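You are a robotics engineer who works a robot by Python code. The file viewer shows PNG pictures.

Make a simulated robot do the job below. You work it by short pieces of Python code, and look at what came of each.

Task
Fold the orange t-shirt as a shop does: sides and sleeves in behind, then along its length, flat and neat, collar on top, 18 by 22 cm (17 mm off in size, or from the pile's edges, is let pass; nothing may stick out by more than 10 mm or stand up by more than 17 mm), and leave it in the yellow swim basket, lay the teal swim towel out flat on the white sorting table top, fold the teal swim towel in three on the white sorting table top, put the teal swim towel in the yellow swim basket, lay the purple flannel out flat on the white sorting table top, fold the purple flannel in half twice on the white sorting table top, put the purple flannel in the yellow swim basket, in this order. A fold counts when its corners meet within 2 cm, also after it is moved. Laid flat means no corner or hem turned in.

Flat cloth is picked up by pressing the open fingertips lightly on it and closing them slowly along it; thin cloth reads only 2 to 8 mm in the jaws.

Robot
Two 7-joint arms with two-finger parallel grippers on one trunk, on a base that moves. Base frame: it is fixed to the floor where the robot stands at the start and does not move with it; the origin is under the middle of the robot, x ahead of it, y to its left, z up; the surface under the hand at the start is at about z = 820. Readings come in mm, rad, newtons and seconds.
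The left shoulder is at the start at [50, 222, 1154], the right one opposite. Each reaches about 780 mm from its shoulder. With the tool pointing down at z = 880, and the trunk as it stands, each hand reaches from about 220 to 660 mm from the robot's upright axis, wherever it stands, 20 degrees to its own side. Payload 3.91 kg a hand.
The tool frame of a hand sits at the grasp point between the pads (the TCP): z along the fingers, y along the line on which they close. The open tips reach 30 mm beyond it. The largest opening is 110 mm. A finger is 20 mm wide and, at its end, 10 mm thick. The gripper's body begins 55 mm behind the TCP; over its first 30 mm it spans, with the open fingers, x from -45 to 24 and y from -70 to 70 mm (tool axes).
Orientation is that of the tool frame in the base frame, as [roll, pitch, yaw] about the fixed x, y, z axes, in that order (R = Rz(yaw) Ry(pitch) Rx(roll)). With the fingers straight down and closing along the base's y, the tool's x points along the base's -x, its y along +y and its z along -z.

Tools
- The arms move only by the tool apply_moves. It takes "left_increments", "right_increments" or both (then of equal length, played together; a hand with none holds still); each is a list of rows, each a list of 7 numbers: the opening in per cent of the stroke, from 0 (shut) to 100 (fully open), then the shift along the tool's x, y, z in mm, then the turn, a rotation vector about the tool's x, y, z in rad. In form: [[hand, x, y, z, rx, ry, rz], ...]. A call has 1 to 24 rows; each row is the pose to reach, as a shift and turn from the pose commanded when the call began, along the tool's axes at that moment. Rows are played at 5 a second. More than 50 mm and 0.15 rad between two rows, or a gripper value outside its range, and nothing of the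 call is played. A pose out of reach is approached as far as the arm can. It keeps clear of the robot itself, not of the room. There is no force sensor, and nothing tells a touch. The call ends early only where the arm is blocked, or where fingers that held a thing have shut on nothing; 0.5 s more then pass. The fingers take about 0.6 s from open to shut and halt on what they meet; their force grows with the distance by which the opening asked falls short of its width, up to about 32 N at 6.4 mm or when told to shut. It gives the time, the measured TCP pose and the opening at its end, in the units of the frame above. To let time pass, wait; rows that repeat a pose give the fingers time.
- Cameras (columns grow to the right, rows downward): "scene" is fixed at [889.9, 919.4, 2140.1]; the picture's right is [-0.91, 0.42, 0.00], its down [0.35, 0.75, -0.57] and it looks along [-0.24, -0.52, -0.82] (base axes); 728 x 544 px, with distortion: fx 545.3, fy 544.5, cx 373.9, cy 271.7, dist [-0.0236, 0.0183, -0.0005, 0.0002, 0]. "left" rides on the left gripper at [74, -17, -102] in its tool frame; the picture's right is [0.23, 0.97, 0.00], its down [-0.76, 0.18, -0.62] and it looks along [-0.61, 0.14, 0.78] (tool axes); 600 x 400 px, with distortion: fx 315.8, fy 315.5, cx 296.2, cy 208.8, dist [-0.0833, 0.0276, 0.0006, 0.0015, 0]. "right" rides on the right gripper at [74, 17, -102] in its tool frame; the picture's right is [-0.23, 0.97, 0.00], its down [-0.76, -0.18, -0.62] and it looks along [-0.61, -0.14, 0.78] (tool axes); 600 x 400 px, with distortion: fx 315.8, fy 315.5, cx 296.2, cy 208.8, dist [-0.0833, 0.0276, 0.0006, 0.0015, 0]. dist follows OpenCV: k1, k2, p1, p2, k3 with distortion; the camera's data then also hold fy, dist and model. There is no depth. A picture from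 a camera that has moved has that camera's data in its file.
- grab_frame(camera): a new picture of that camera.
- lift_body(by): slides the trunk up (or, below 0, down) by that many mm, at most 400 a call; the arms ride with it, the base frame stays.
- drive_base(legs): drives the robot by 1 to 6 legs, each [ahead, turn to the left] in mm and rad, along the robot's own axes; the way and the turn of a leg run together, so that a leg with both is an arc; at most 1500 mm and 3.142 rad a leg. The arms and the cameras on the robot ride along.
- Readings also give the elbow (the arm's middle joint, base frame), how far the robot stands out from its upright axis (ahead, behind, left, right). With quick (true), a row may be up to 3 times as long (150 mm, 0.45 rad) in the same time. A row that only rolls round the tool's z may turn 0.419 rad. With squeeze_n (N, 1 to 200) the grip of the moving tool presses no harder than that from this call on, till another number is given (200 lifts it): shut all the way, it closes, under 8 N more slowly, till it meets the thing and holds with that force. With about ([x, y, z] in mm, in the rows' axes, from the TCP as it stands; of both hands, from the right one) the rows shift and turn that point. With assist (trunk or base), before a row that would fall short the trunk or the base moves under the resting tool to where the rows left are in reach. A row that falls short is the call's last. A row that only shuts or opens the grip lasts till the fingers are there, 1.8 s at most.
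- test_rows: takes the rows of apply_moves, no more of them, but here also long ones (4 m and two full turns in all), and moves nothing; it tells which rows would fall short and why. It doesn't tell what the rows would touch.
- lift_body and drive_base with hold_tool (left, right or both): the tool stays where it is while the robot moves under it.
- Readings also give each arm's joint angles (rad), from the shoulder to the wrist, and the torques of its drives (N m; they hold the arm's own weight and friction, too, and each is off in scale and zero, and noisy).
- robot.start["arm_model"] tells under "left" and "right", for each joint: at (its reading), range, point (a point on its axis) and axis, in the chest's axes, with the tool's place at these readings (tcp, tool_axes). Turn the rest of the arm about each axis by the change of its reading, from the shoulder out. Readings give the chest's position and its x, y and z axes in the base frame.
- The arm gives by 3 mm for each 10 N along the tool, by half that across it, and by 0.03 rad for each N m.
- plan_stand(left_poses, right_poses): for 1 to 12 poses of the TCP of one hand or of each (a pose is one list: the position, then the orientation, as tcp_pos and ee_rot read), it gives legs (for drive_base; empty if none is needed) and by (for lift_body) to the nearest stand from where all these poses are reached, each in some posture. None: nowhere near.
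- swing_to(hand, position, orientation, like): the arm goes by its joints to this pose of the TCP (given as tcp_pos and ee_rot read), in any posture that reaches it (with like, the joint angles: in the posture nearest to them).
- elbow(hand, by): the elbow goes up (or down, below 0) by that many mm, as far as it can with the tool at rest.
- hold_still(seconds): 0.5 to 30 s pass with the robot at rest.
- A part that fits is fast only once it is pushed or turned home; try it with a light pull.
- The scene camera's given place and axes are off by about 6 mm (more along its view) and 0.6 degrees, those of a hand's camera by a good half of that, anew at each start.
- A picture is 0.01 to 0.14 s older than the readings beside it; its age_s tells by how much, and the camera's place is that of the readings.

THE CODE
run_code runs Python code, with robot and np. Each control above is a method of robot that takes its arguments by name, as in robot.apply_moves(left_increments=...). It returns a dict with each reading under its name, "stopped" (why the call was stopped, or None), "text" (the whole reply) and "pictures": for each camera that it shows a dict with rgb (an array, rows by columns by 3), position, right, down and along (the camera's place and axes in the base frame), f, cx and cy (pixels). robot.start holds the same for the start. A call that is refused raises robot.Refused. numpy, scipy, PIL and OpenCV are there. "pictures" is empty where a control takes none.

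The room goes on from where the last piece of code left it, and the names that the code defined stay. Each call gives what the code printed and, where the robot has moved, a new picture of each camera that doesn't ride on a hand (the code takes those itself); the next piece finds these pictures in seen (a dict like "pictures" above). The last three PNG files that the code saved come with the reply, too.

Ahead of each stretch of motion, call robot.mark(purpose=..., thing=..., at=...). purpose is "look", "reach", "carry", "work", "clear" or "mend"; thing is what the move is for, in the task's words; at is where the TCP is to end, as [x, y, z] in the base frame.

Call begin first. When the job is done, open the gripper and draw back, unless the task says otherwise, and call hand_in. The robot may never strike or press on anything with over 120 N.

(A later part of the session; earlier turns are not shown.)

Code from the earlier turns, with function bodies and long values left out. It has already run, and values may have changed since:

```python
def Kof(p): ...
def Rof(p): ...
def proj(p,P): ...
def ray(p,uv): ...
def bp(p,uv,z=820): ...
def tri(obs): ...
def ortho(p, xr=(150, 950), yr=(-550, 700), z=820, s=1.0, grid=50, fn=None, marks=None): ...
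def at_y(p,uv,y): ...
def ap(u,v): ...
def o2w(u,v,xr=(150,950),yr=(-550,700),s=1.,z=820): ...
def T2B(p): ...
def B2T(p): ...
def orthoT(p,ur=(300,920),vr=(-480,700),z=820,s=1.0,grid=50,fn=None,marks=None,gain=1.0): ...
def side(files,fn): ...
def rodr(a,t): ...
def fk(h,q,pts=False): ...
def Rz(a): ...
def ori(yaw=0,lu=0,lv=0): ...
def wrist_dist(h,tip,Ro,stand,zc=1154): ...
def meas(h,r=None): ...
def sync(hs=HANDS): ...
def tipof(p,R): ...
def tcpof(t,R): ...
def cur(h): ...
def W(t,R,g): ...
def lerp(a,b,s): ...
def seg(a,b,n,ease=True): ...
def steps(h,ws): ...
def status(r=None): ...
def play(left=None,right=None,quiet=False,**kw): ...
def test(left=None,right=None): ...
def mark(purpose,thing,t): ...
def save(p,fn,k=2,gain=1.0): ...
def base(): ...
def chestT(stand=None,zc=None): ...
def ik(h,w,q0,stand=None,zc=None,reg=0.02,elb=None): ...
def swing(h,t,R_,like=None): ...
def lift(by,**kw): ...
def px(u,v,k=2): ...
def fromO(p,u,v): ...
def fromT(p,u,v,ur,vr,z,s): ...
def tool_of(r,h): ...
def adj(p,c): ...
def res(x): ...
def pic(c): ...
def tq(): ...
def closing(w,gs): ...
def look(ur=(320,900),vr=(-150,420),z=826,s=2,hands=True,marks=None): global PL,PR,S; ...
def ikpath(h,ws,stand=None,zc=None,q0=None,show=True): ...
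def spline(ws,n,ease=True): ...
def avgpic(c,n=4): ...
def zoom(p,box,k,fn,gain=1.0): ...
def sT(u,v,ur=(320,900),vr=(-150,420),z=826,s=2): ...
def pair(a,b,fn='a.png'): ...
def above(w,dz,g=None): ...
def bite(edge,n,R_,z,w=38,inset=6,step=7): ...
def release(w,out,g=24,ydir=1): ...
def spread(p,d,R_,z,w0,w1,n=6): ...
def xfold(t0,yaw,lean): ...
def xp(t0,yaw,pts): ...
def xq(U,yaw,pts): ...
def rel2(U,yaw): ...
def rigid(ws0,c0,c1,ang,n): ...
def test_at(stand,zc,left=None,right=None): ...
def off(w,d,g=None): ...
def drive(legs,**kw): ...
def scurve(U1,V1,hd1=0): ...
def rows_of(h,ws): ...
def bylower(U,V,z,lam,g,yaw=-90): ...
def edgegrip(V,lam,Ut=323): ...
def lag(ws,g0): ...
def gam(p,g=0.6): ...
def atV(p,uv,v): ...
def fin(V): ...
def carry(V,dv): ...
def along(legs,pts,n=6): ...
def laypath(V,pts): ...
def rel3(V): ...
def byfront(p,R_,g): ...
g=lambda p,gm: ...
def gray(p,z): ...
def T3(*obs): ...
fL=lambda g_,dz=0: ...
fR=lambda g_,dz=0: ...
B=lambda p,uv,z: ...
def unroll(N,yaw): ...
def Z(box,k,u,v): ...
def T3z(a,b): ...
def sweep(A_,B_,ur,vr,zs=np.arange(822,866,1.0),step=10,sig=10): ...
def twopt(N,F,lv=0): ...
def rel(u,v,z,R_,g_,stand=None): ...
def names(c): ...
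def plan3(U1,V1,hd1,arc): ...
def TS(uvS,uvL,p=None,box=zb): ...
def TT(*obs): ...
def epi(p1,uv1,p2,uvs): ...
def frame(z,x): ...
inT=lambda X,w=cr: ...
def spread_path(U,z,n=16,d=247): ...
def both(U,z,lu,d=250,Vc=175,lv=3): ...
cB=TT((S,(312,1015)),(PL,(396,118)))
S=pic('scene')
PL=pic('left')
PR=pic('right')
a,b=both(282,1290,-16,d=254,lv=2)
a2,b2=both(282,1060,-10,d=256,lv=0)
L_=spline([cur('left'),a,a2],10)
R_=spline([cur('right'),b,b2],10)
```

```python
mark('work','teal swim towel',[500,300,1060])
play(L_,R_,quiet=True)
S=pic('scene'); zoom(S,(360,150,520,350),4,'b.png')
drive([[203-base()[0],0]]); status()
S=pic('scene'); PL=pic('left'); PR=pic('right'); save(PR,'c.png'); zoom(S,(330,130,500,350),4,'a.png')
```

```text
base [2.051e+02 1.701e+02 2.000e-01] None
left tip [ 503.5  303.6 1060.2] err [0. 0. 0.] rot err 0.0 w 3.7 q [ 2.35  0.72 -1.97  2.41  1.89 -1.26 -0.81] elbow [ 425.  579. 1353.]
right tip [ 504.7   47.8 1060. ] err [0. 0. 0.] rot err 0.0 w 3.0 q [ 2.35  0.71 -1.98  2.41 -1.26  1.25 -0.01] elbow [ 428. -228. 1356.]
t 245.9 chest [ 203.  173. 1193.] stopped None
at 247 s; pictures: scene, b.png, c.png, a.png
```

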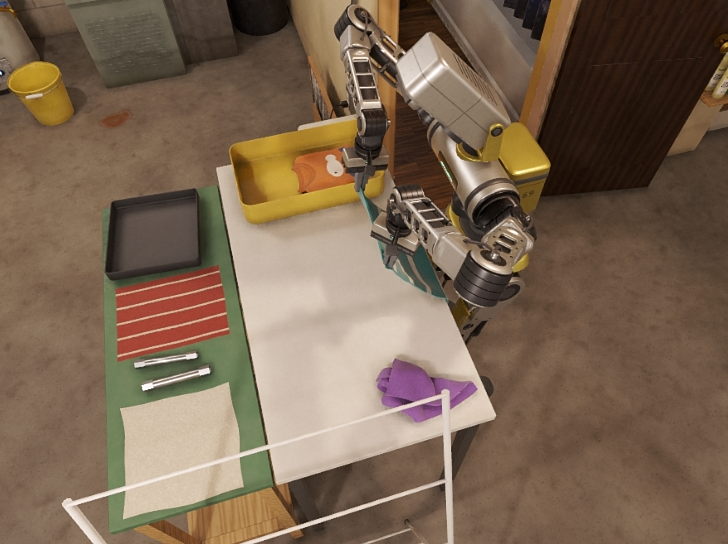

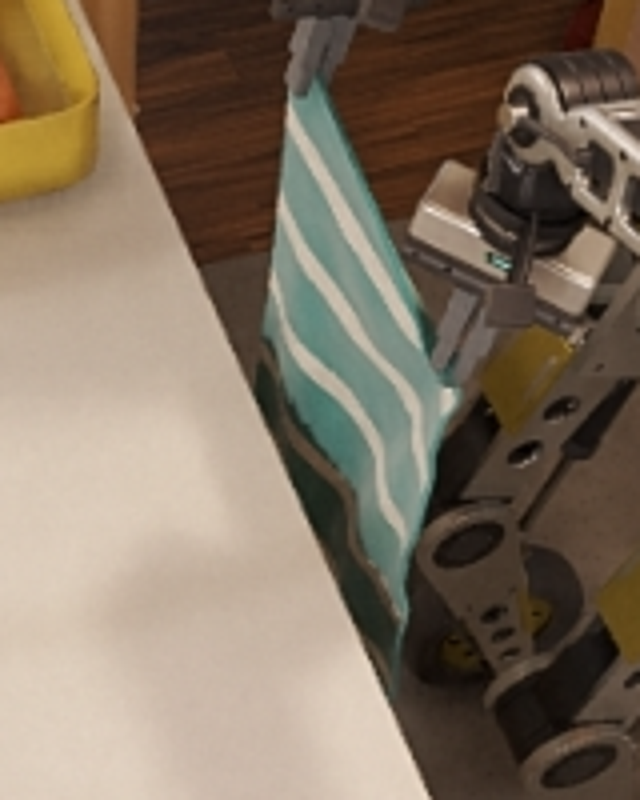

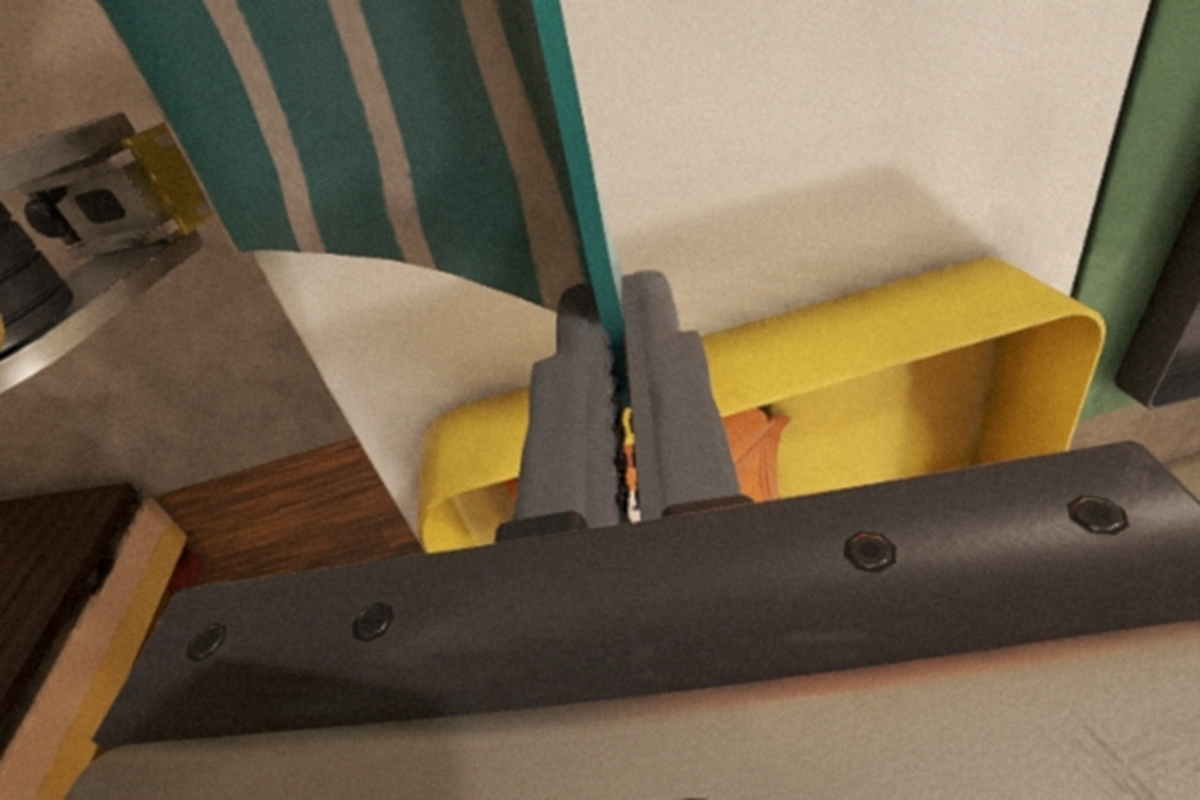

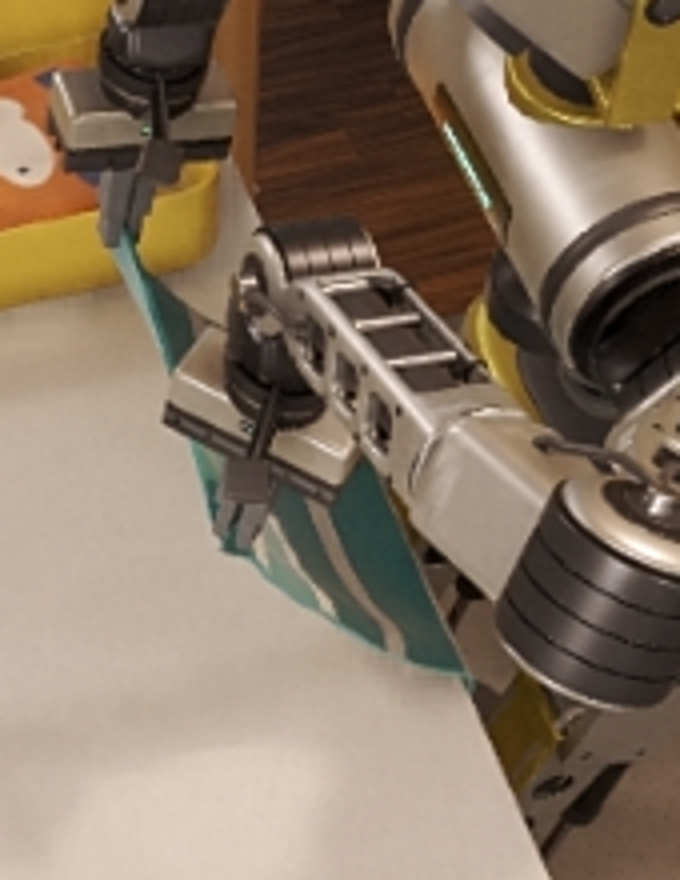

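```python
ws=[both(640,930,-8,256,lv=0),both(760,850,-6,256,lv=0),both(818,830,-8,256,lv=0)]
L_=spline([cur('left')]+[w[0] for w in ws],15); R_=spline([cur('right')]+[w[1] for w in ws],15)
print(steps('left',L_),steps('right',R_)); r=test(L_,R_)
if 'every row' in r['text']:
    mark('work','teal swim towel',L_[-1][0])
    play(L_,R_); look(ur=(300,900),vr=(-20,380),z=823,s=2)
```

```text
(np.float64(33.64785125593856), 0.012754580220868452) (np.float64(33.69624006744744), 0.012777787441937014)
every row is in reach
left tip [817.1 302.8 830.6] err [-0.9 -0.2  0.6] rot err 0.002 w 3.7 q [ 1.46  0.15 -2.03  0.73  1.79 -1.06 -1.78] elbow [ 547.  424. 1153.]
right tip [818.7  47.3 832. ] err [0.7 0.3 2. ] rot err 0.004 w 3.0 q [ 1.48  0.15 -2.06  0.73 -1.32  1.05 -1.  ] elbow [ 548.  -73. 1156.]
t 251.3 chest [ 203.  174. 1193.] stopped None
at 251 s; pictures: scene, b.png, c.png, a.png
```

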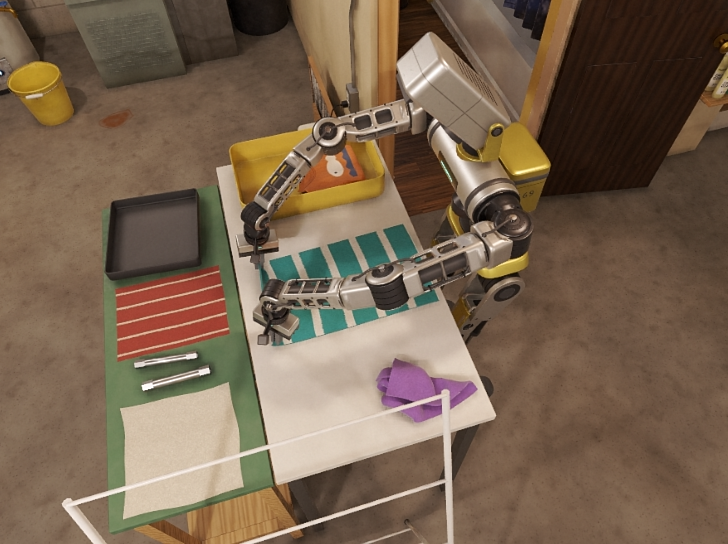

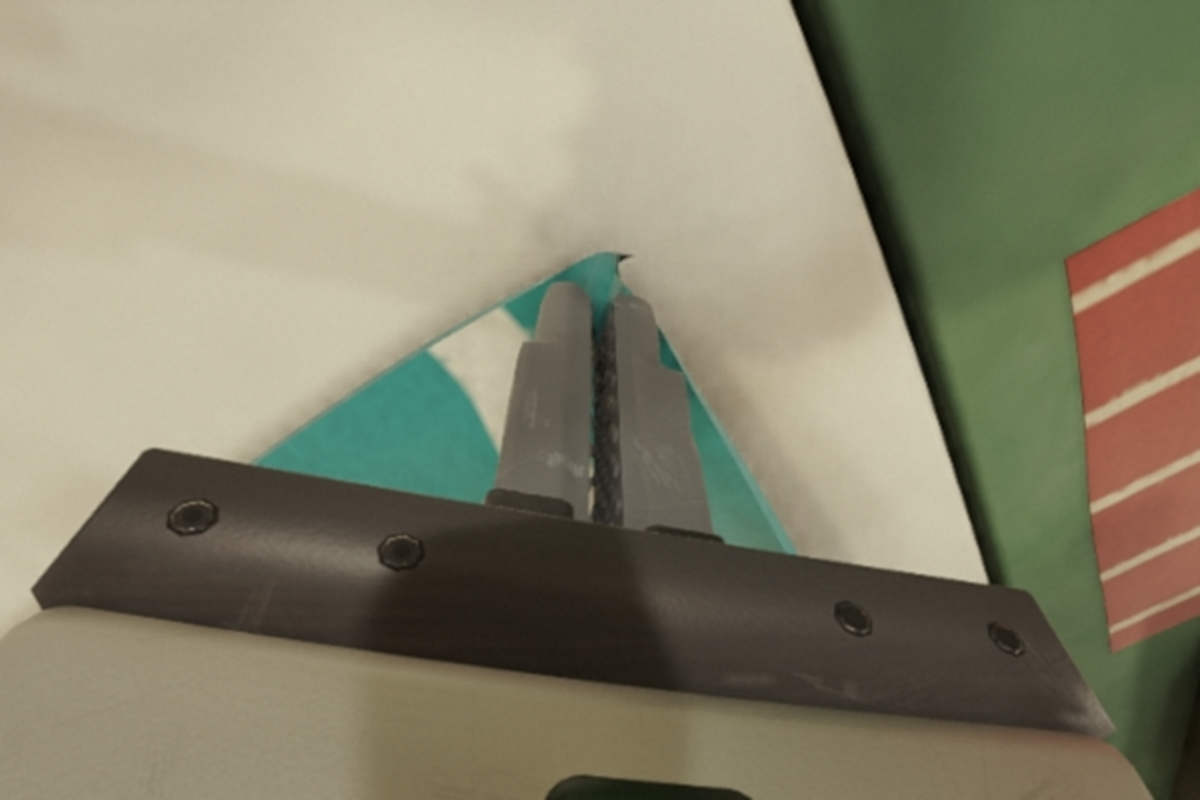

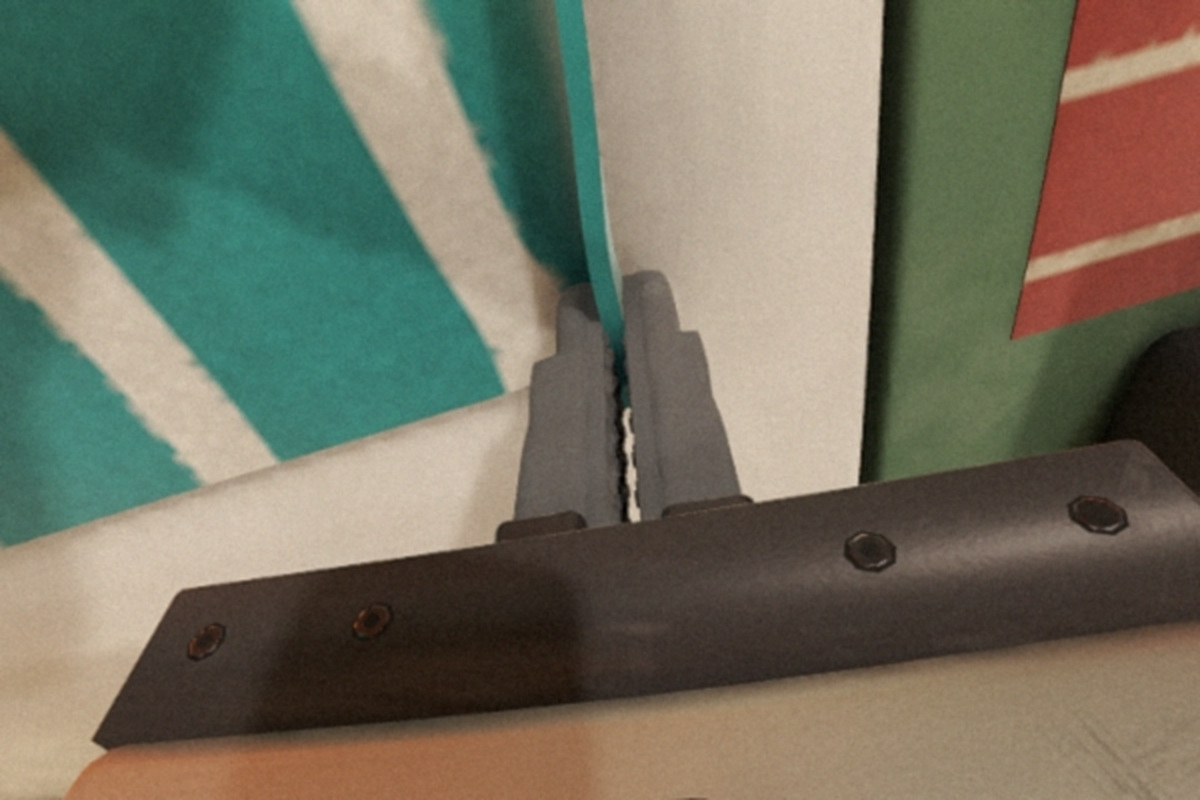

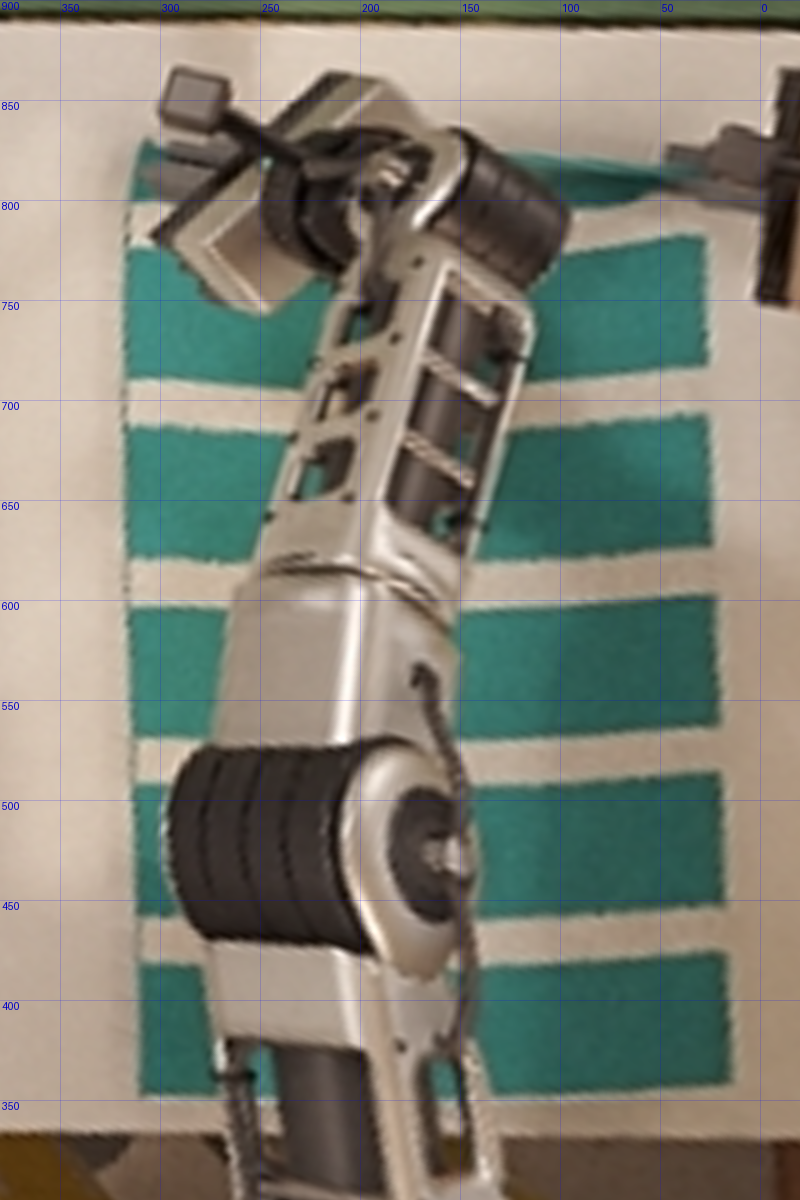

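```python
Rl=ori(-135,-9,-9); pl=np.array([819.5,304.5,823.8])
L_=[W(pl+[0,0,3],ori(-135,-8.5,-4.5),0),W(pl,Rl,10),W(pl,Rl,22),W(pl,Rl,34),W(pl,Rl,42),W(pl+[0,0,5],Rl,42),W(pl+[0,0,20],Rl,42),W(pl+[-2,0,42],Rl,42)]
R_=[W([821,47,830],ori(-90,-9),0),W([829,47,829],ori(-90,-11),14),W([838,47,828.5],ori(-90,-13),16),W([848,47,828],ori(-90,-16),16),W([858,47,828],ori(-90,-18),16),W([866,47,830],ori(-90,-20),16),W([864,47,848],ori(-90,-20),20),W([850,47,868],ori(-90,-16),30)]
print(steps('left',L_),steps('right',R_)); r=test(L_,R_)
if 'every row' in r['text']:
    mark('clear','teal swim towel',L_[-1][0])
    play(L_,R_); look(ur=(300,900),vr=(-20,380),z=823,s=2)
```

```text
(np.float64(22.090722034374522), 0.07895977743619205) (np.float64(23.885268644248615), 0.06981317007977318)
every row is in reach
left tip [816.5 304.9 865.9] err [-1.   0.4  0.1] rot err 0.007 w 42.5 q [ 1.57  0.1  -2.13  0.81  1.74 -1.15 -1.64] elbow [ 550.  411. 1183.]
right tip [850.5  46.9 868.1] err [ 0.5 -0.1  0.1] rot err 0.007 w 30.0 q [ 1.55  0.18 -2.08  0.8  -1.4   0.96 -0.92] elbow [ 550.  -83. 1177.]
t 253.5 chest [ 203.  173. 1193.] stopped None
at 253 s; pictures: scene, b.png, c.png, a.png
```

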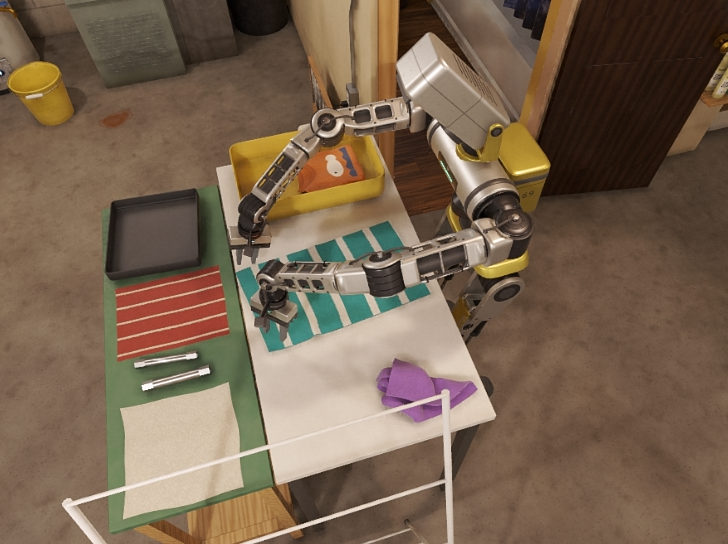

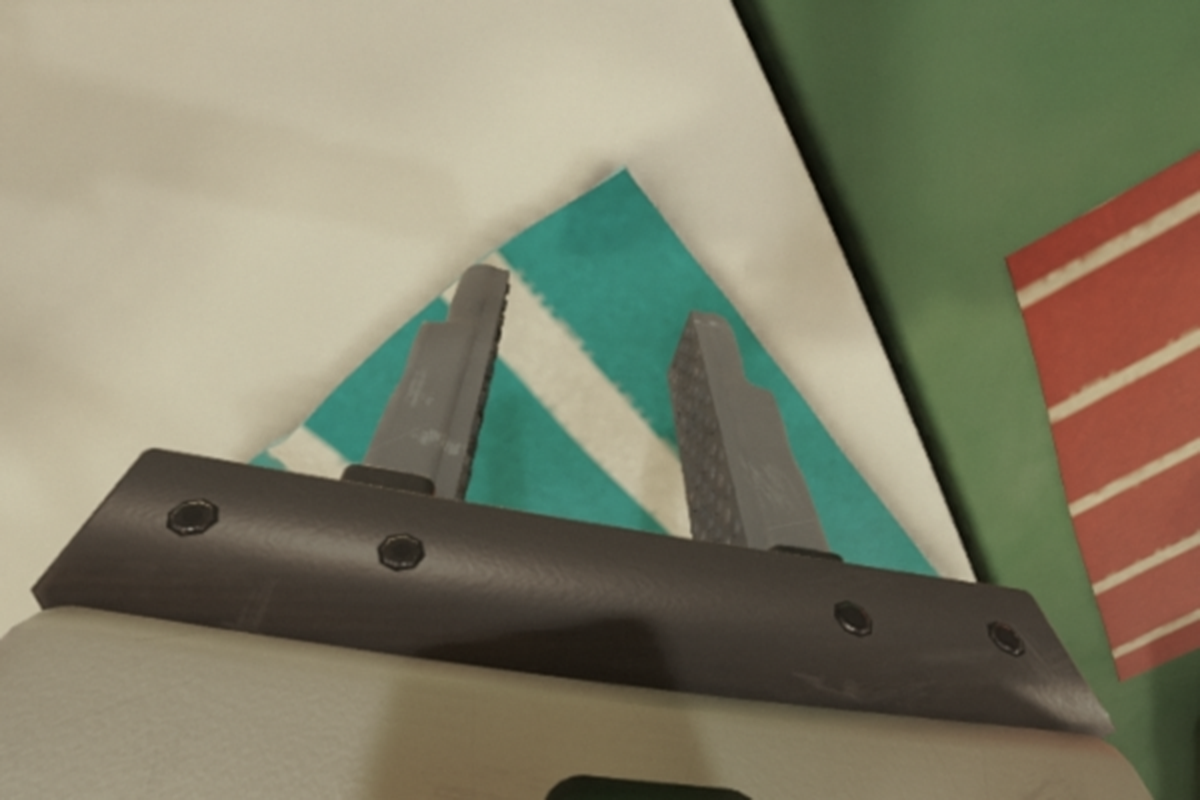

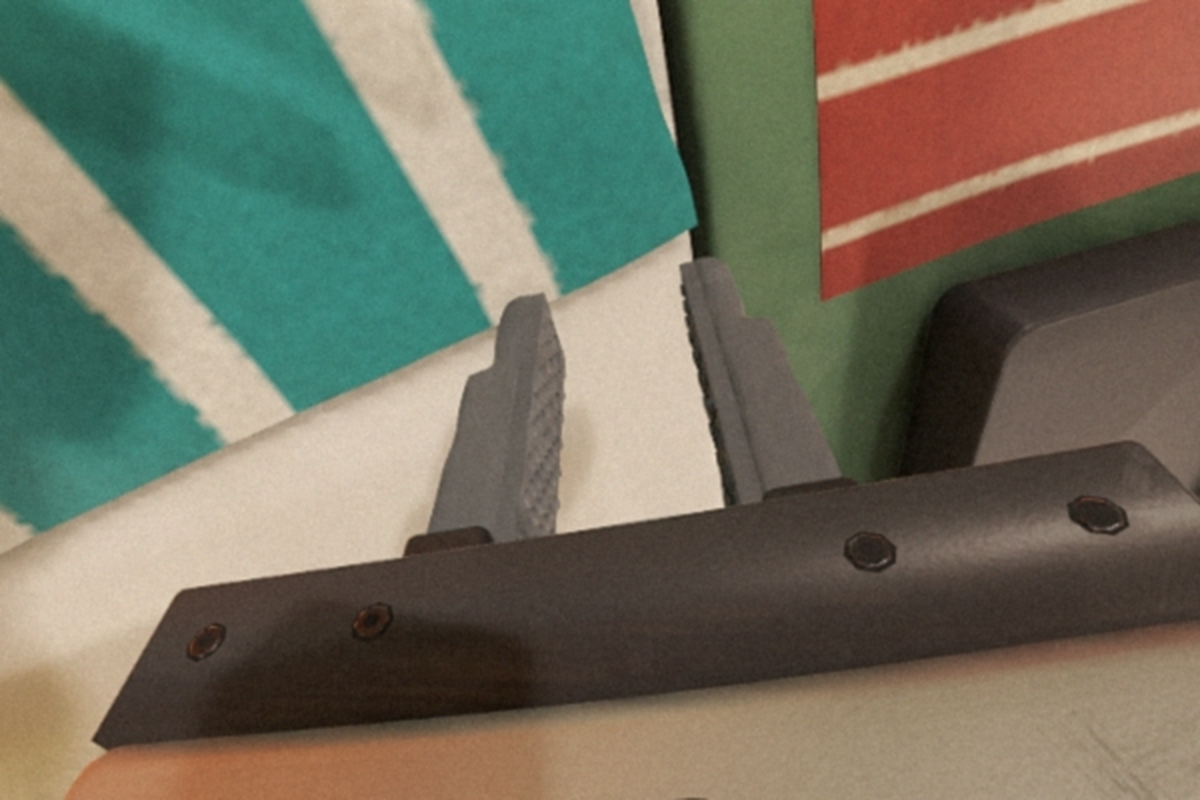

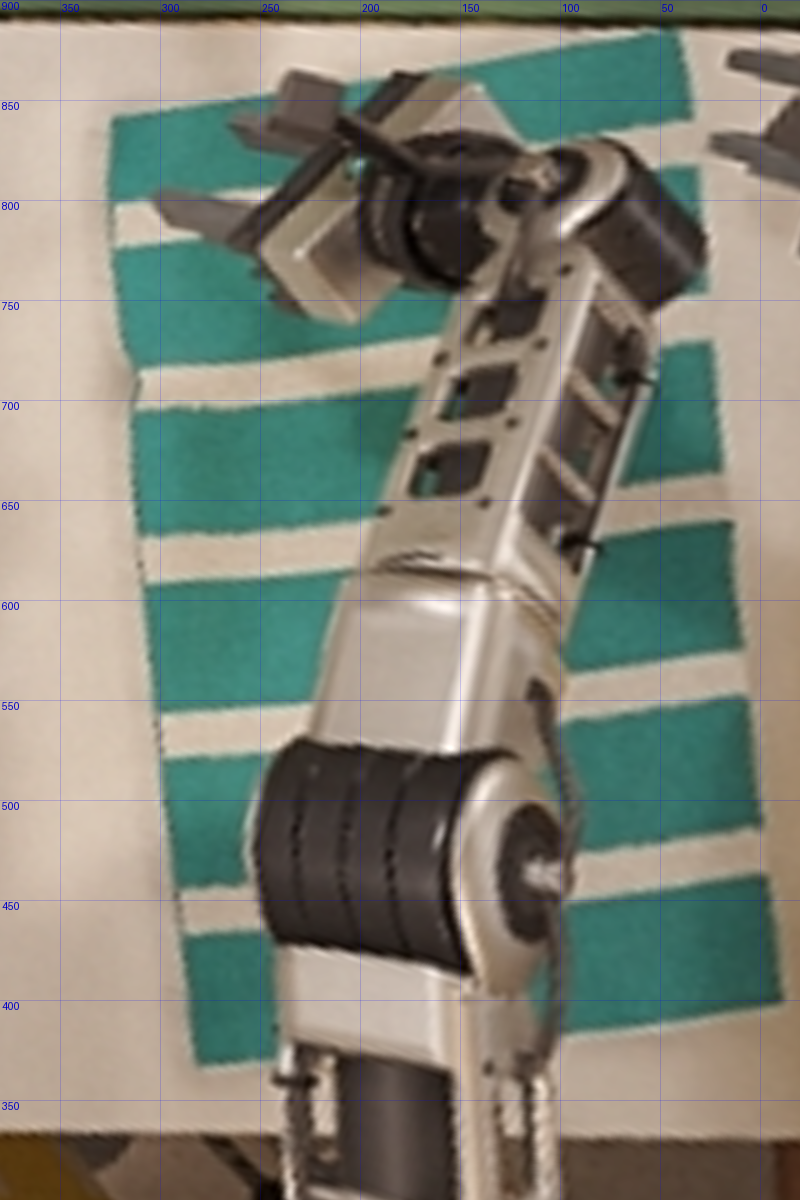

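```python
S=avgpic('scene',4); sb=((230,290),8); zoom(S,(230,290,370,365),8,'a.png'); zoom(PL,(100,160,260,250),7,'b.png')
pair(dict(p=S,ur=(620,880),vr=(200,360),z=823,s=4,grid=20),dict(p=PL,ur=(620,880),vr=(200,360),z=823,s=4,grid=20),'c.png')
```

```text
at 253 s; pictures: a.png, b.png, c.png
```

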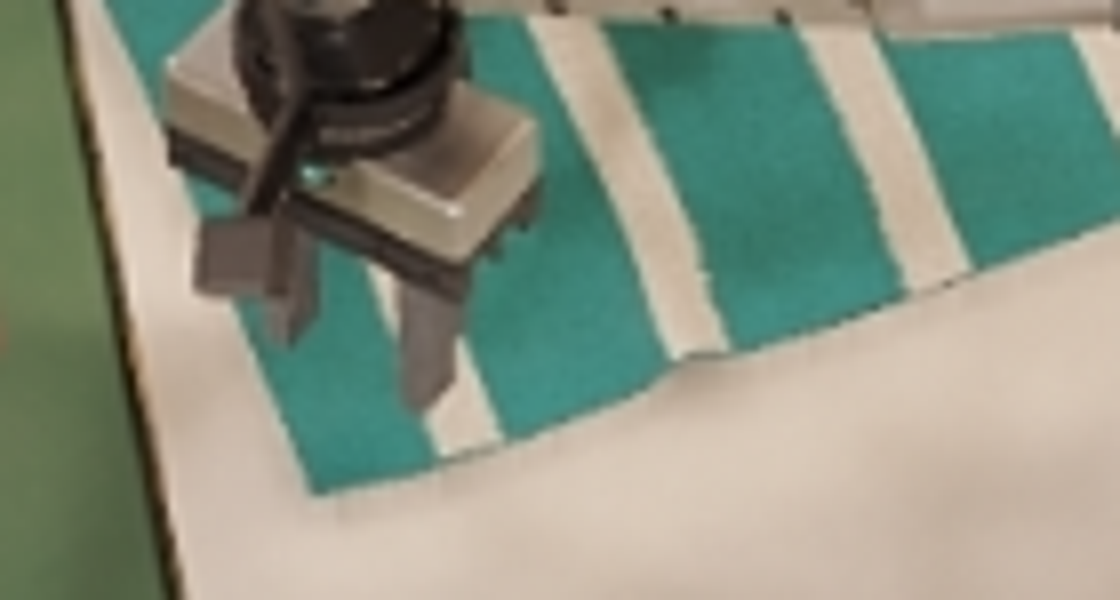

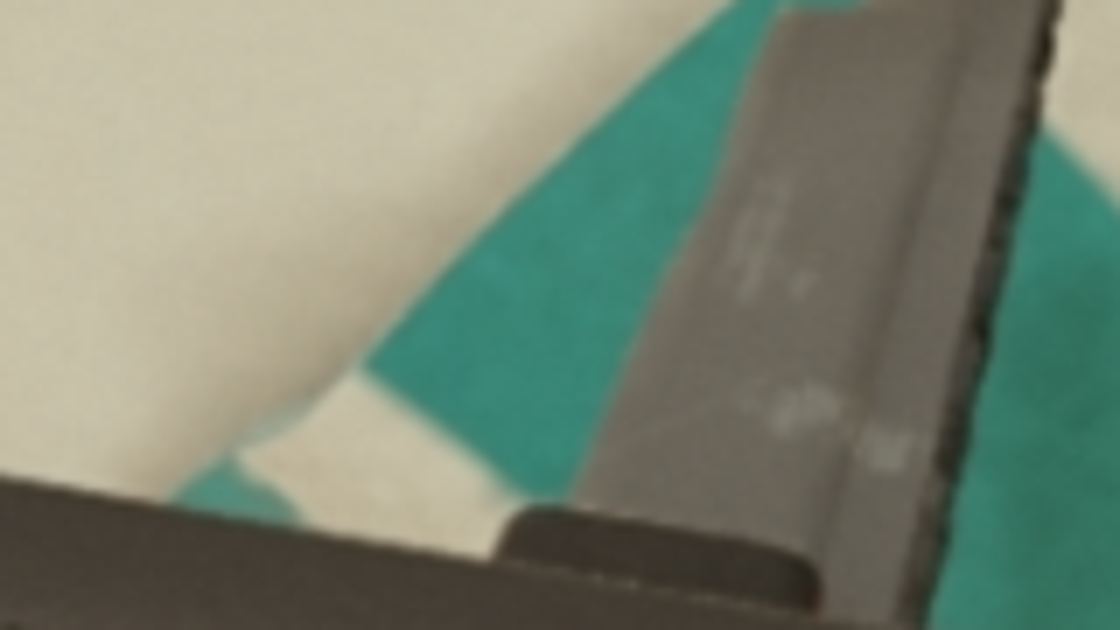

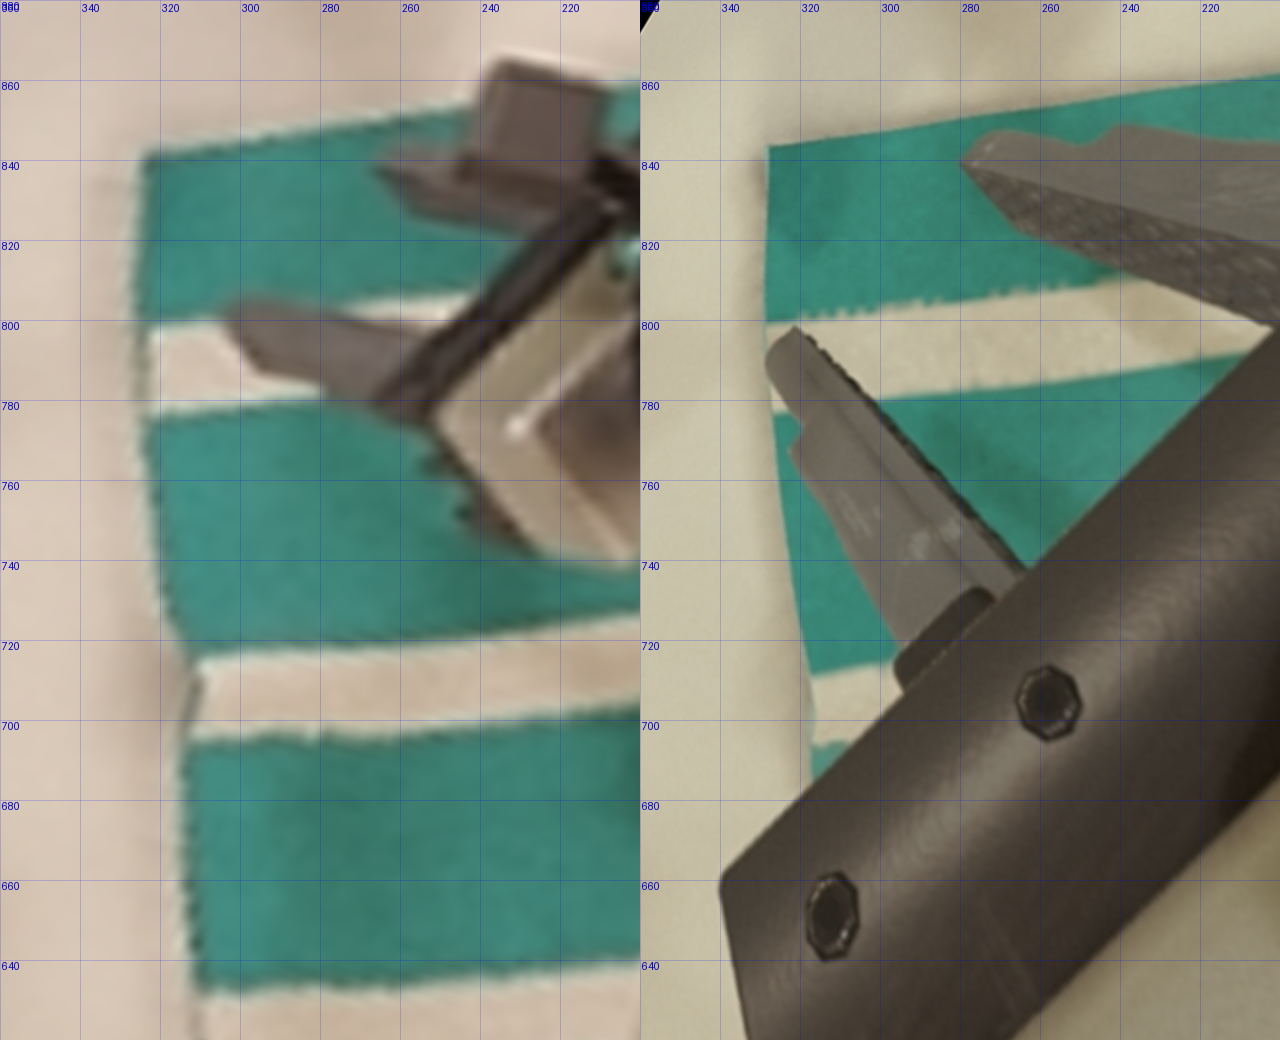

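```python
p1=W([472,264,821.6],ori(-83.7),30); p2=W([498.5,25,821.6],ori(-83.7),30)
L_=spline([cur('left'),W([650,285,885],ori(-112,-4,-4),36),above(p1,30),above(p1,6)],12)+[p1]
R_=spline([cur('right'),W([680,36,885],ori(-87,-8),30),above(p2,30),above(p2,6)],12)+[p2]
c0=(p1[0]+p2[0])/2; c1=np.array([445,166,821.6])
dl,dr=rigid([p1,p2],c0,c1,-6.3,6)
up=lambda w:[above(w,8),above(w,30)]
L2=dl+up(dl[-1]); R2=dr+up(dr[-1])
print(steps('left',L_+L2),steps('right',R_+R2)); r=test(L_+L2,R_+R2)
for Ub in (125,145,160):
    a=W([355,290,823],ori(-90,-5),28); b=W([355,45,823],ori(-90,-5),28)
    print(Ub); test_at((Ub,172,0),1193,[above(p1,60),above(a,40),a,W([520,290,970],ori(-90,5),0),W([665,290,832],ori(-90,22),0)],[above(p2,60),above(b,40),b,W([520,45,970],ori(-90,5),0),W([665,45,832],ori(-90,22),0)])
```

```text
(np.float64(46.650646442269284), 0.10380524182028573) (np.float64(48.15591439211455), 0.033204255370958766)
every row is in reach
125
left hand would fall short: row 5 (row 5: the arm is stretched; short by 15.0 mm and 0.017 rad; the last pose is in reach with the trunk moved by -100.0 mm; with assist the robot looks for a place from which the rows are in reach)
right hand would fall short: row 5 (row 5: the arm is stretched; short by 13.0 mm and 0.017 rad; the last pose is in reach with the trunk moved by -100.0 mm; with assist the robot looks for a place from which the rows are in reach)
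145
left hand would fall short: row 2 (row 2: joint 4 at its end (1 is at the shoulder); short by 15.0 mm and 0.017 rad; another posture of the arm reaches the last pose; with assist the robot looks for a place from which the rows are in reach)
right hand would fall short: row 2 (row 2: joint 4 at its end (1 is at the shoulder); short by 24.0 mm and 0.017 rad; another posture of the arm reaches the last pose; with assist the robot looks for a place from which the rows are in reach)
160
left hand would fall short: row 2 (row 2: joint 4 at its end (1 is at the shoulder); short by 29.0 mm and 0.035 rad; another posture of the arm reaches the last pose; with assist the robot looks for a place from which the rows are in reach)
right hand would fall short: row 2 (row 2: joint 4 at its end (1 is at the shoulder); short by 39.0 mm and 0.035 rad; another posture of the arm reaches the last pose; with assist the robot looks for a place from which the rows are in reach)
at 253 s; pictures: scene
```

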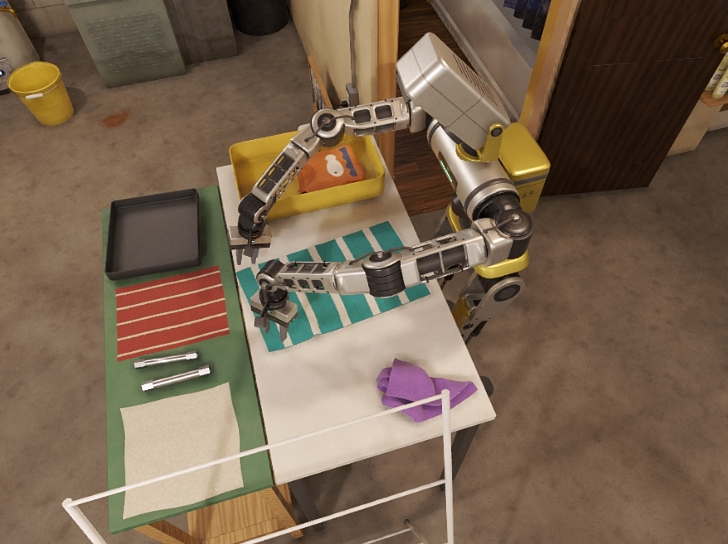

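```python
mark('work','teal swim towel',dl[-1][0])
play(L_+L2,R_+R2); look(ur=(300,900),vr=(-20,380),z=823,s=2)
```

```text
left tip [443.7 286.5 851.2] err [-1.2  0.3 -0.4] rot err 0.003 w 29.2 q [ 1.64  0.54 -2.19  2.39  1.16 -1.14  0.35] elbow [ 516.  536. 1198.]
right tip [443.9  46.5 851.8] err [-1.1  0.7  0.2] rot err 0.006 w 30.0 q [ 1.56  0.65 -2.13  2.42 -2.03  1.21  0.29] elbow [ 501. -216. 1180.]
t 258.8 chest [ 203.  174. 1193.] stopped None
at 259 s; pictures: scene, b.png, c.png, a.png
```

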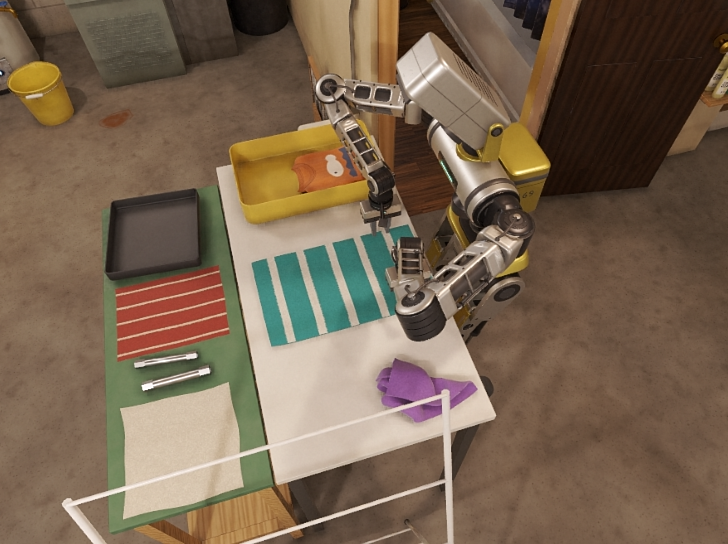

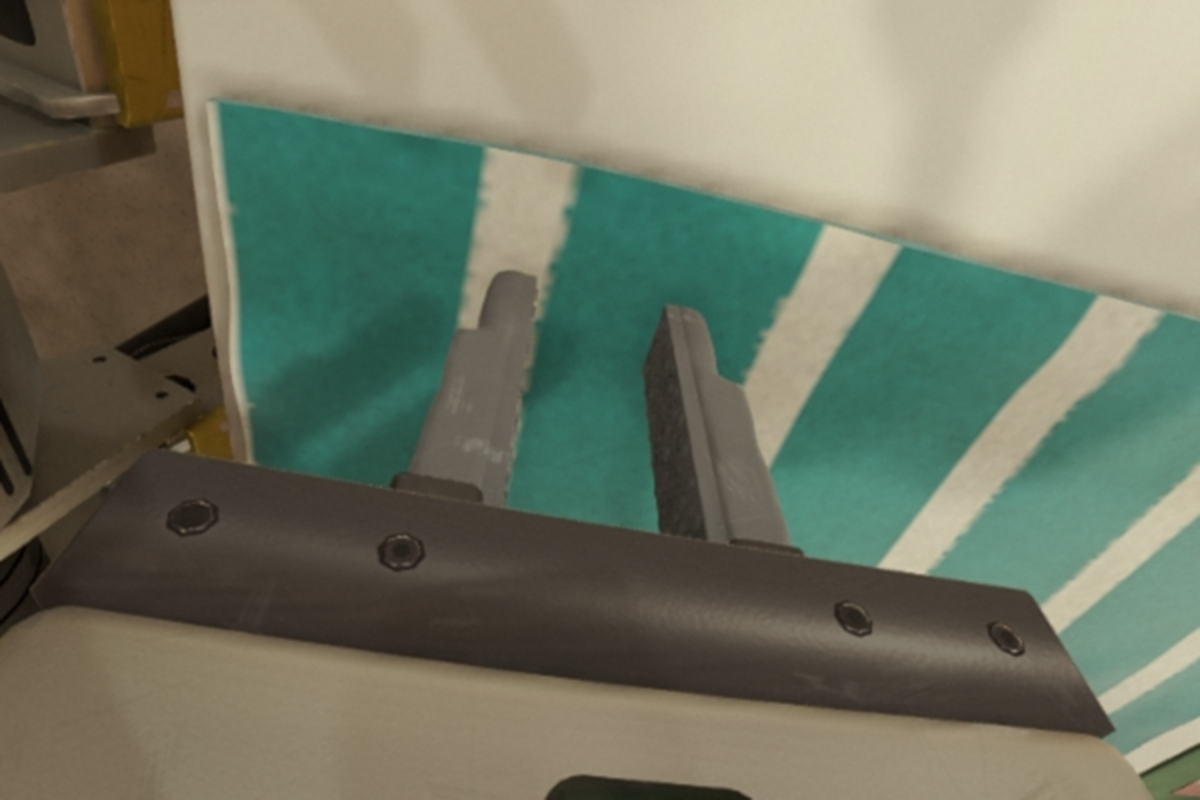

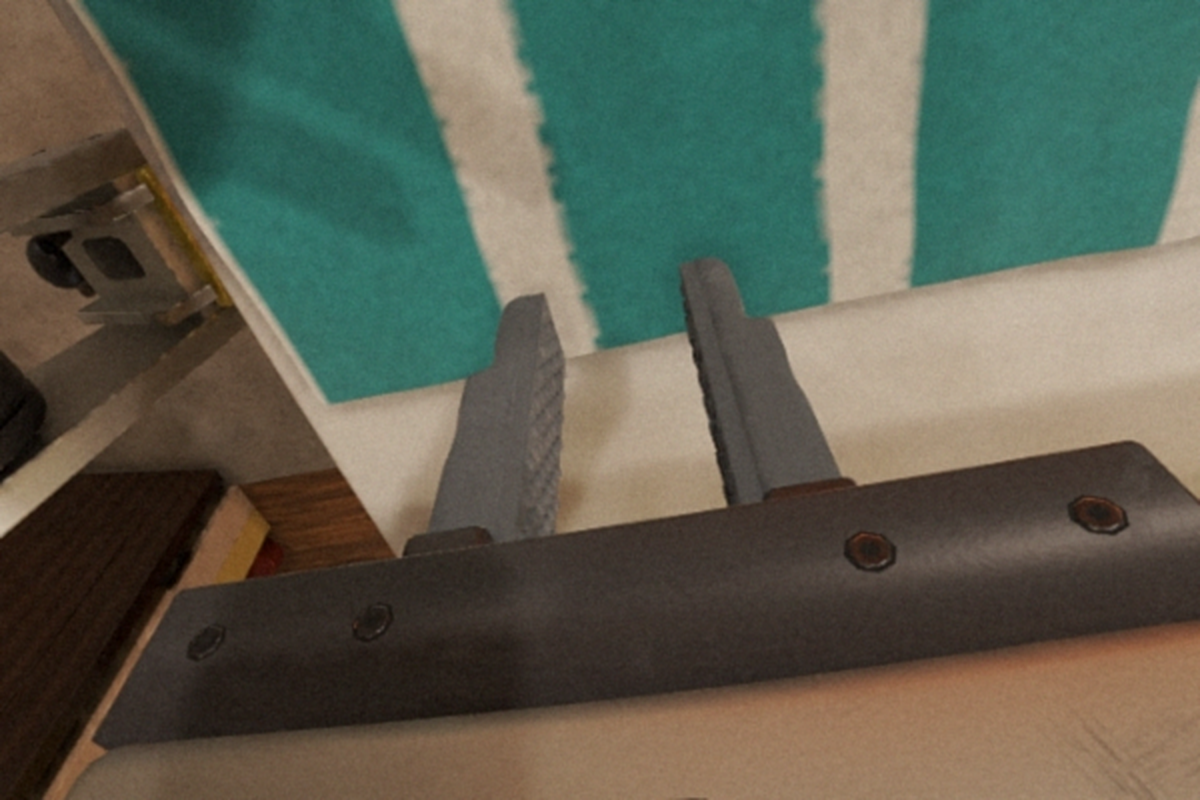

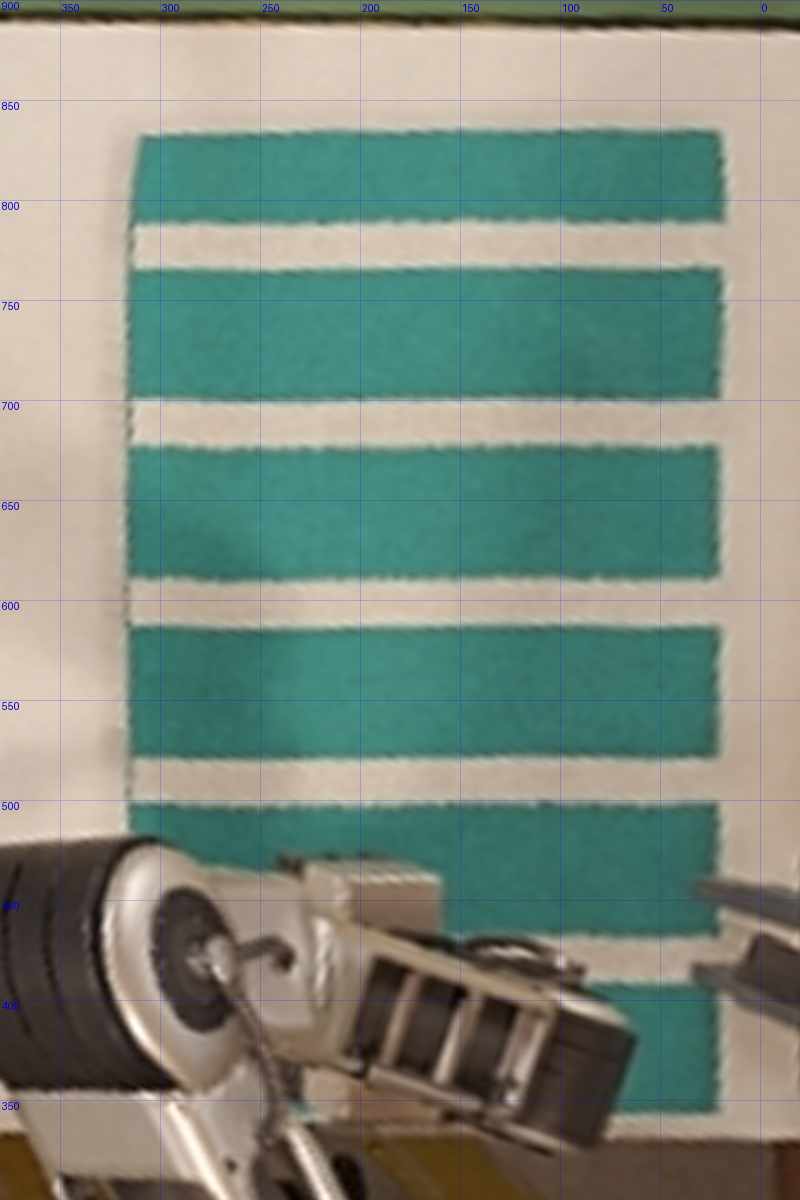

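```python
print('B',B(PL,(208,100),823),'C',B(PR,(327,405),823),'table edge',B(PL,(190,100),820),B(PR,(300,410),820))
mark('reach','teal swim towel',[355,292,823])
drive([[-85,0]]); status()
look(ur=(300,900),vr=(-20,380),z=823,s=2)
```

```text
B [341.4 311.3 823. ] C [344.6  20.2 823. ] table edge [335.3 309.5 820. ] [332.7  18.6 820. ]
base [118.1 169.4   0.2] None
left tip [358.4 286.1 851.3] err [0. 0. 0.] rot err 0.0 w 29.2 q [ 1.64  0.54 -2.19  2.39  1.16 -1.14  0.35] elbow [ 431.  536. 1198.]
right tip [359.   46.1 851.8] err [0. 0. 0.] rot err 0.0 w 30.0 q [ 1.56  0.65 -2.13  2.42 -2.02  1.21  0.28] elbow [ 416. -216. 1181.]
t 260.1 chest [ 118.  173. 1193.] stopped None
at 260 s; pictures: scene, b.png, c.png, a.png
```

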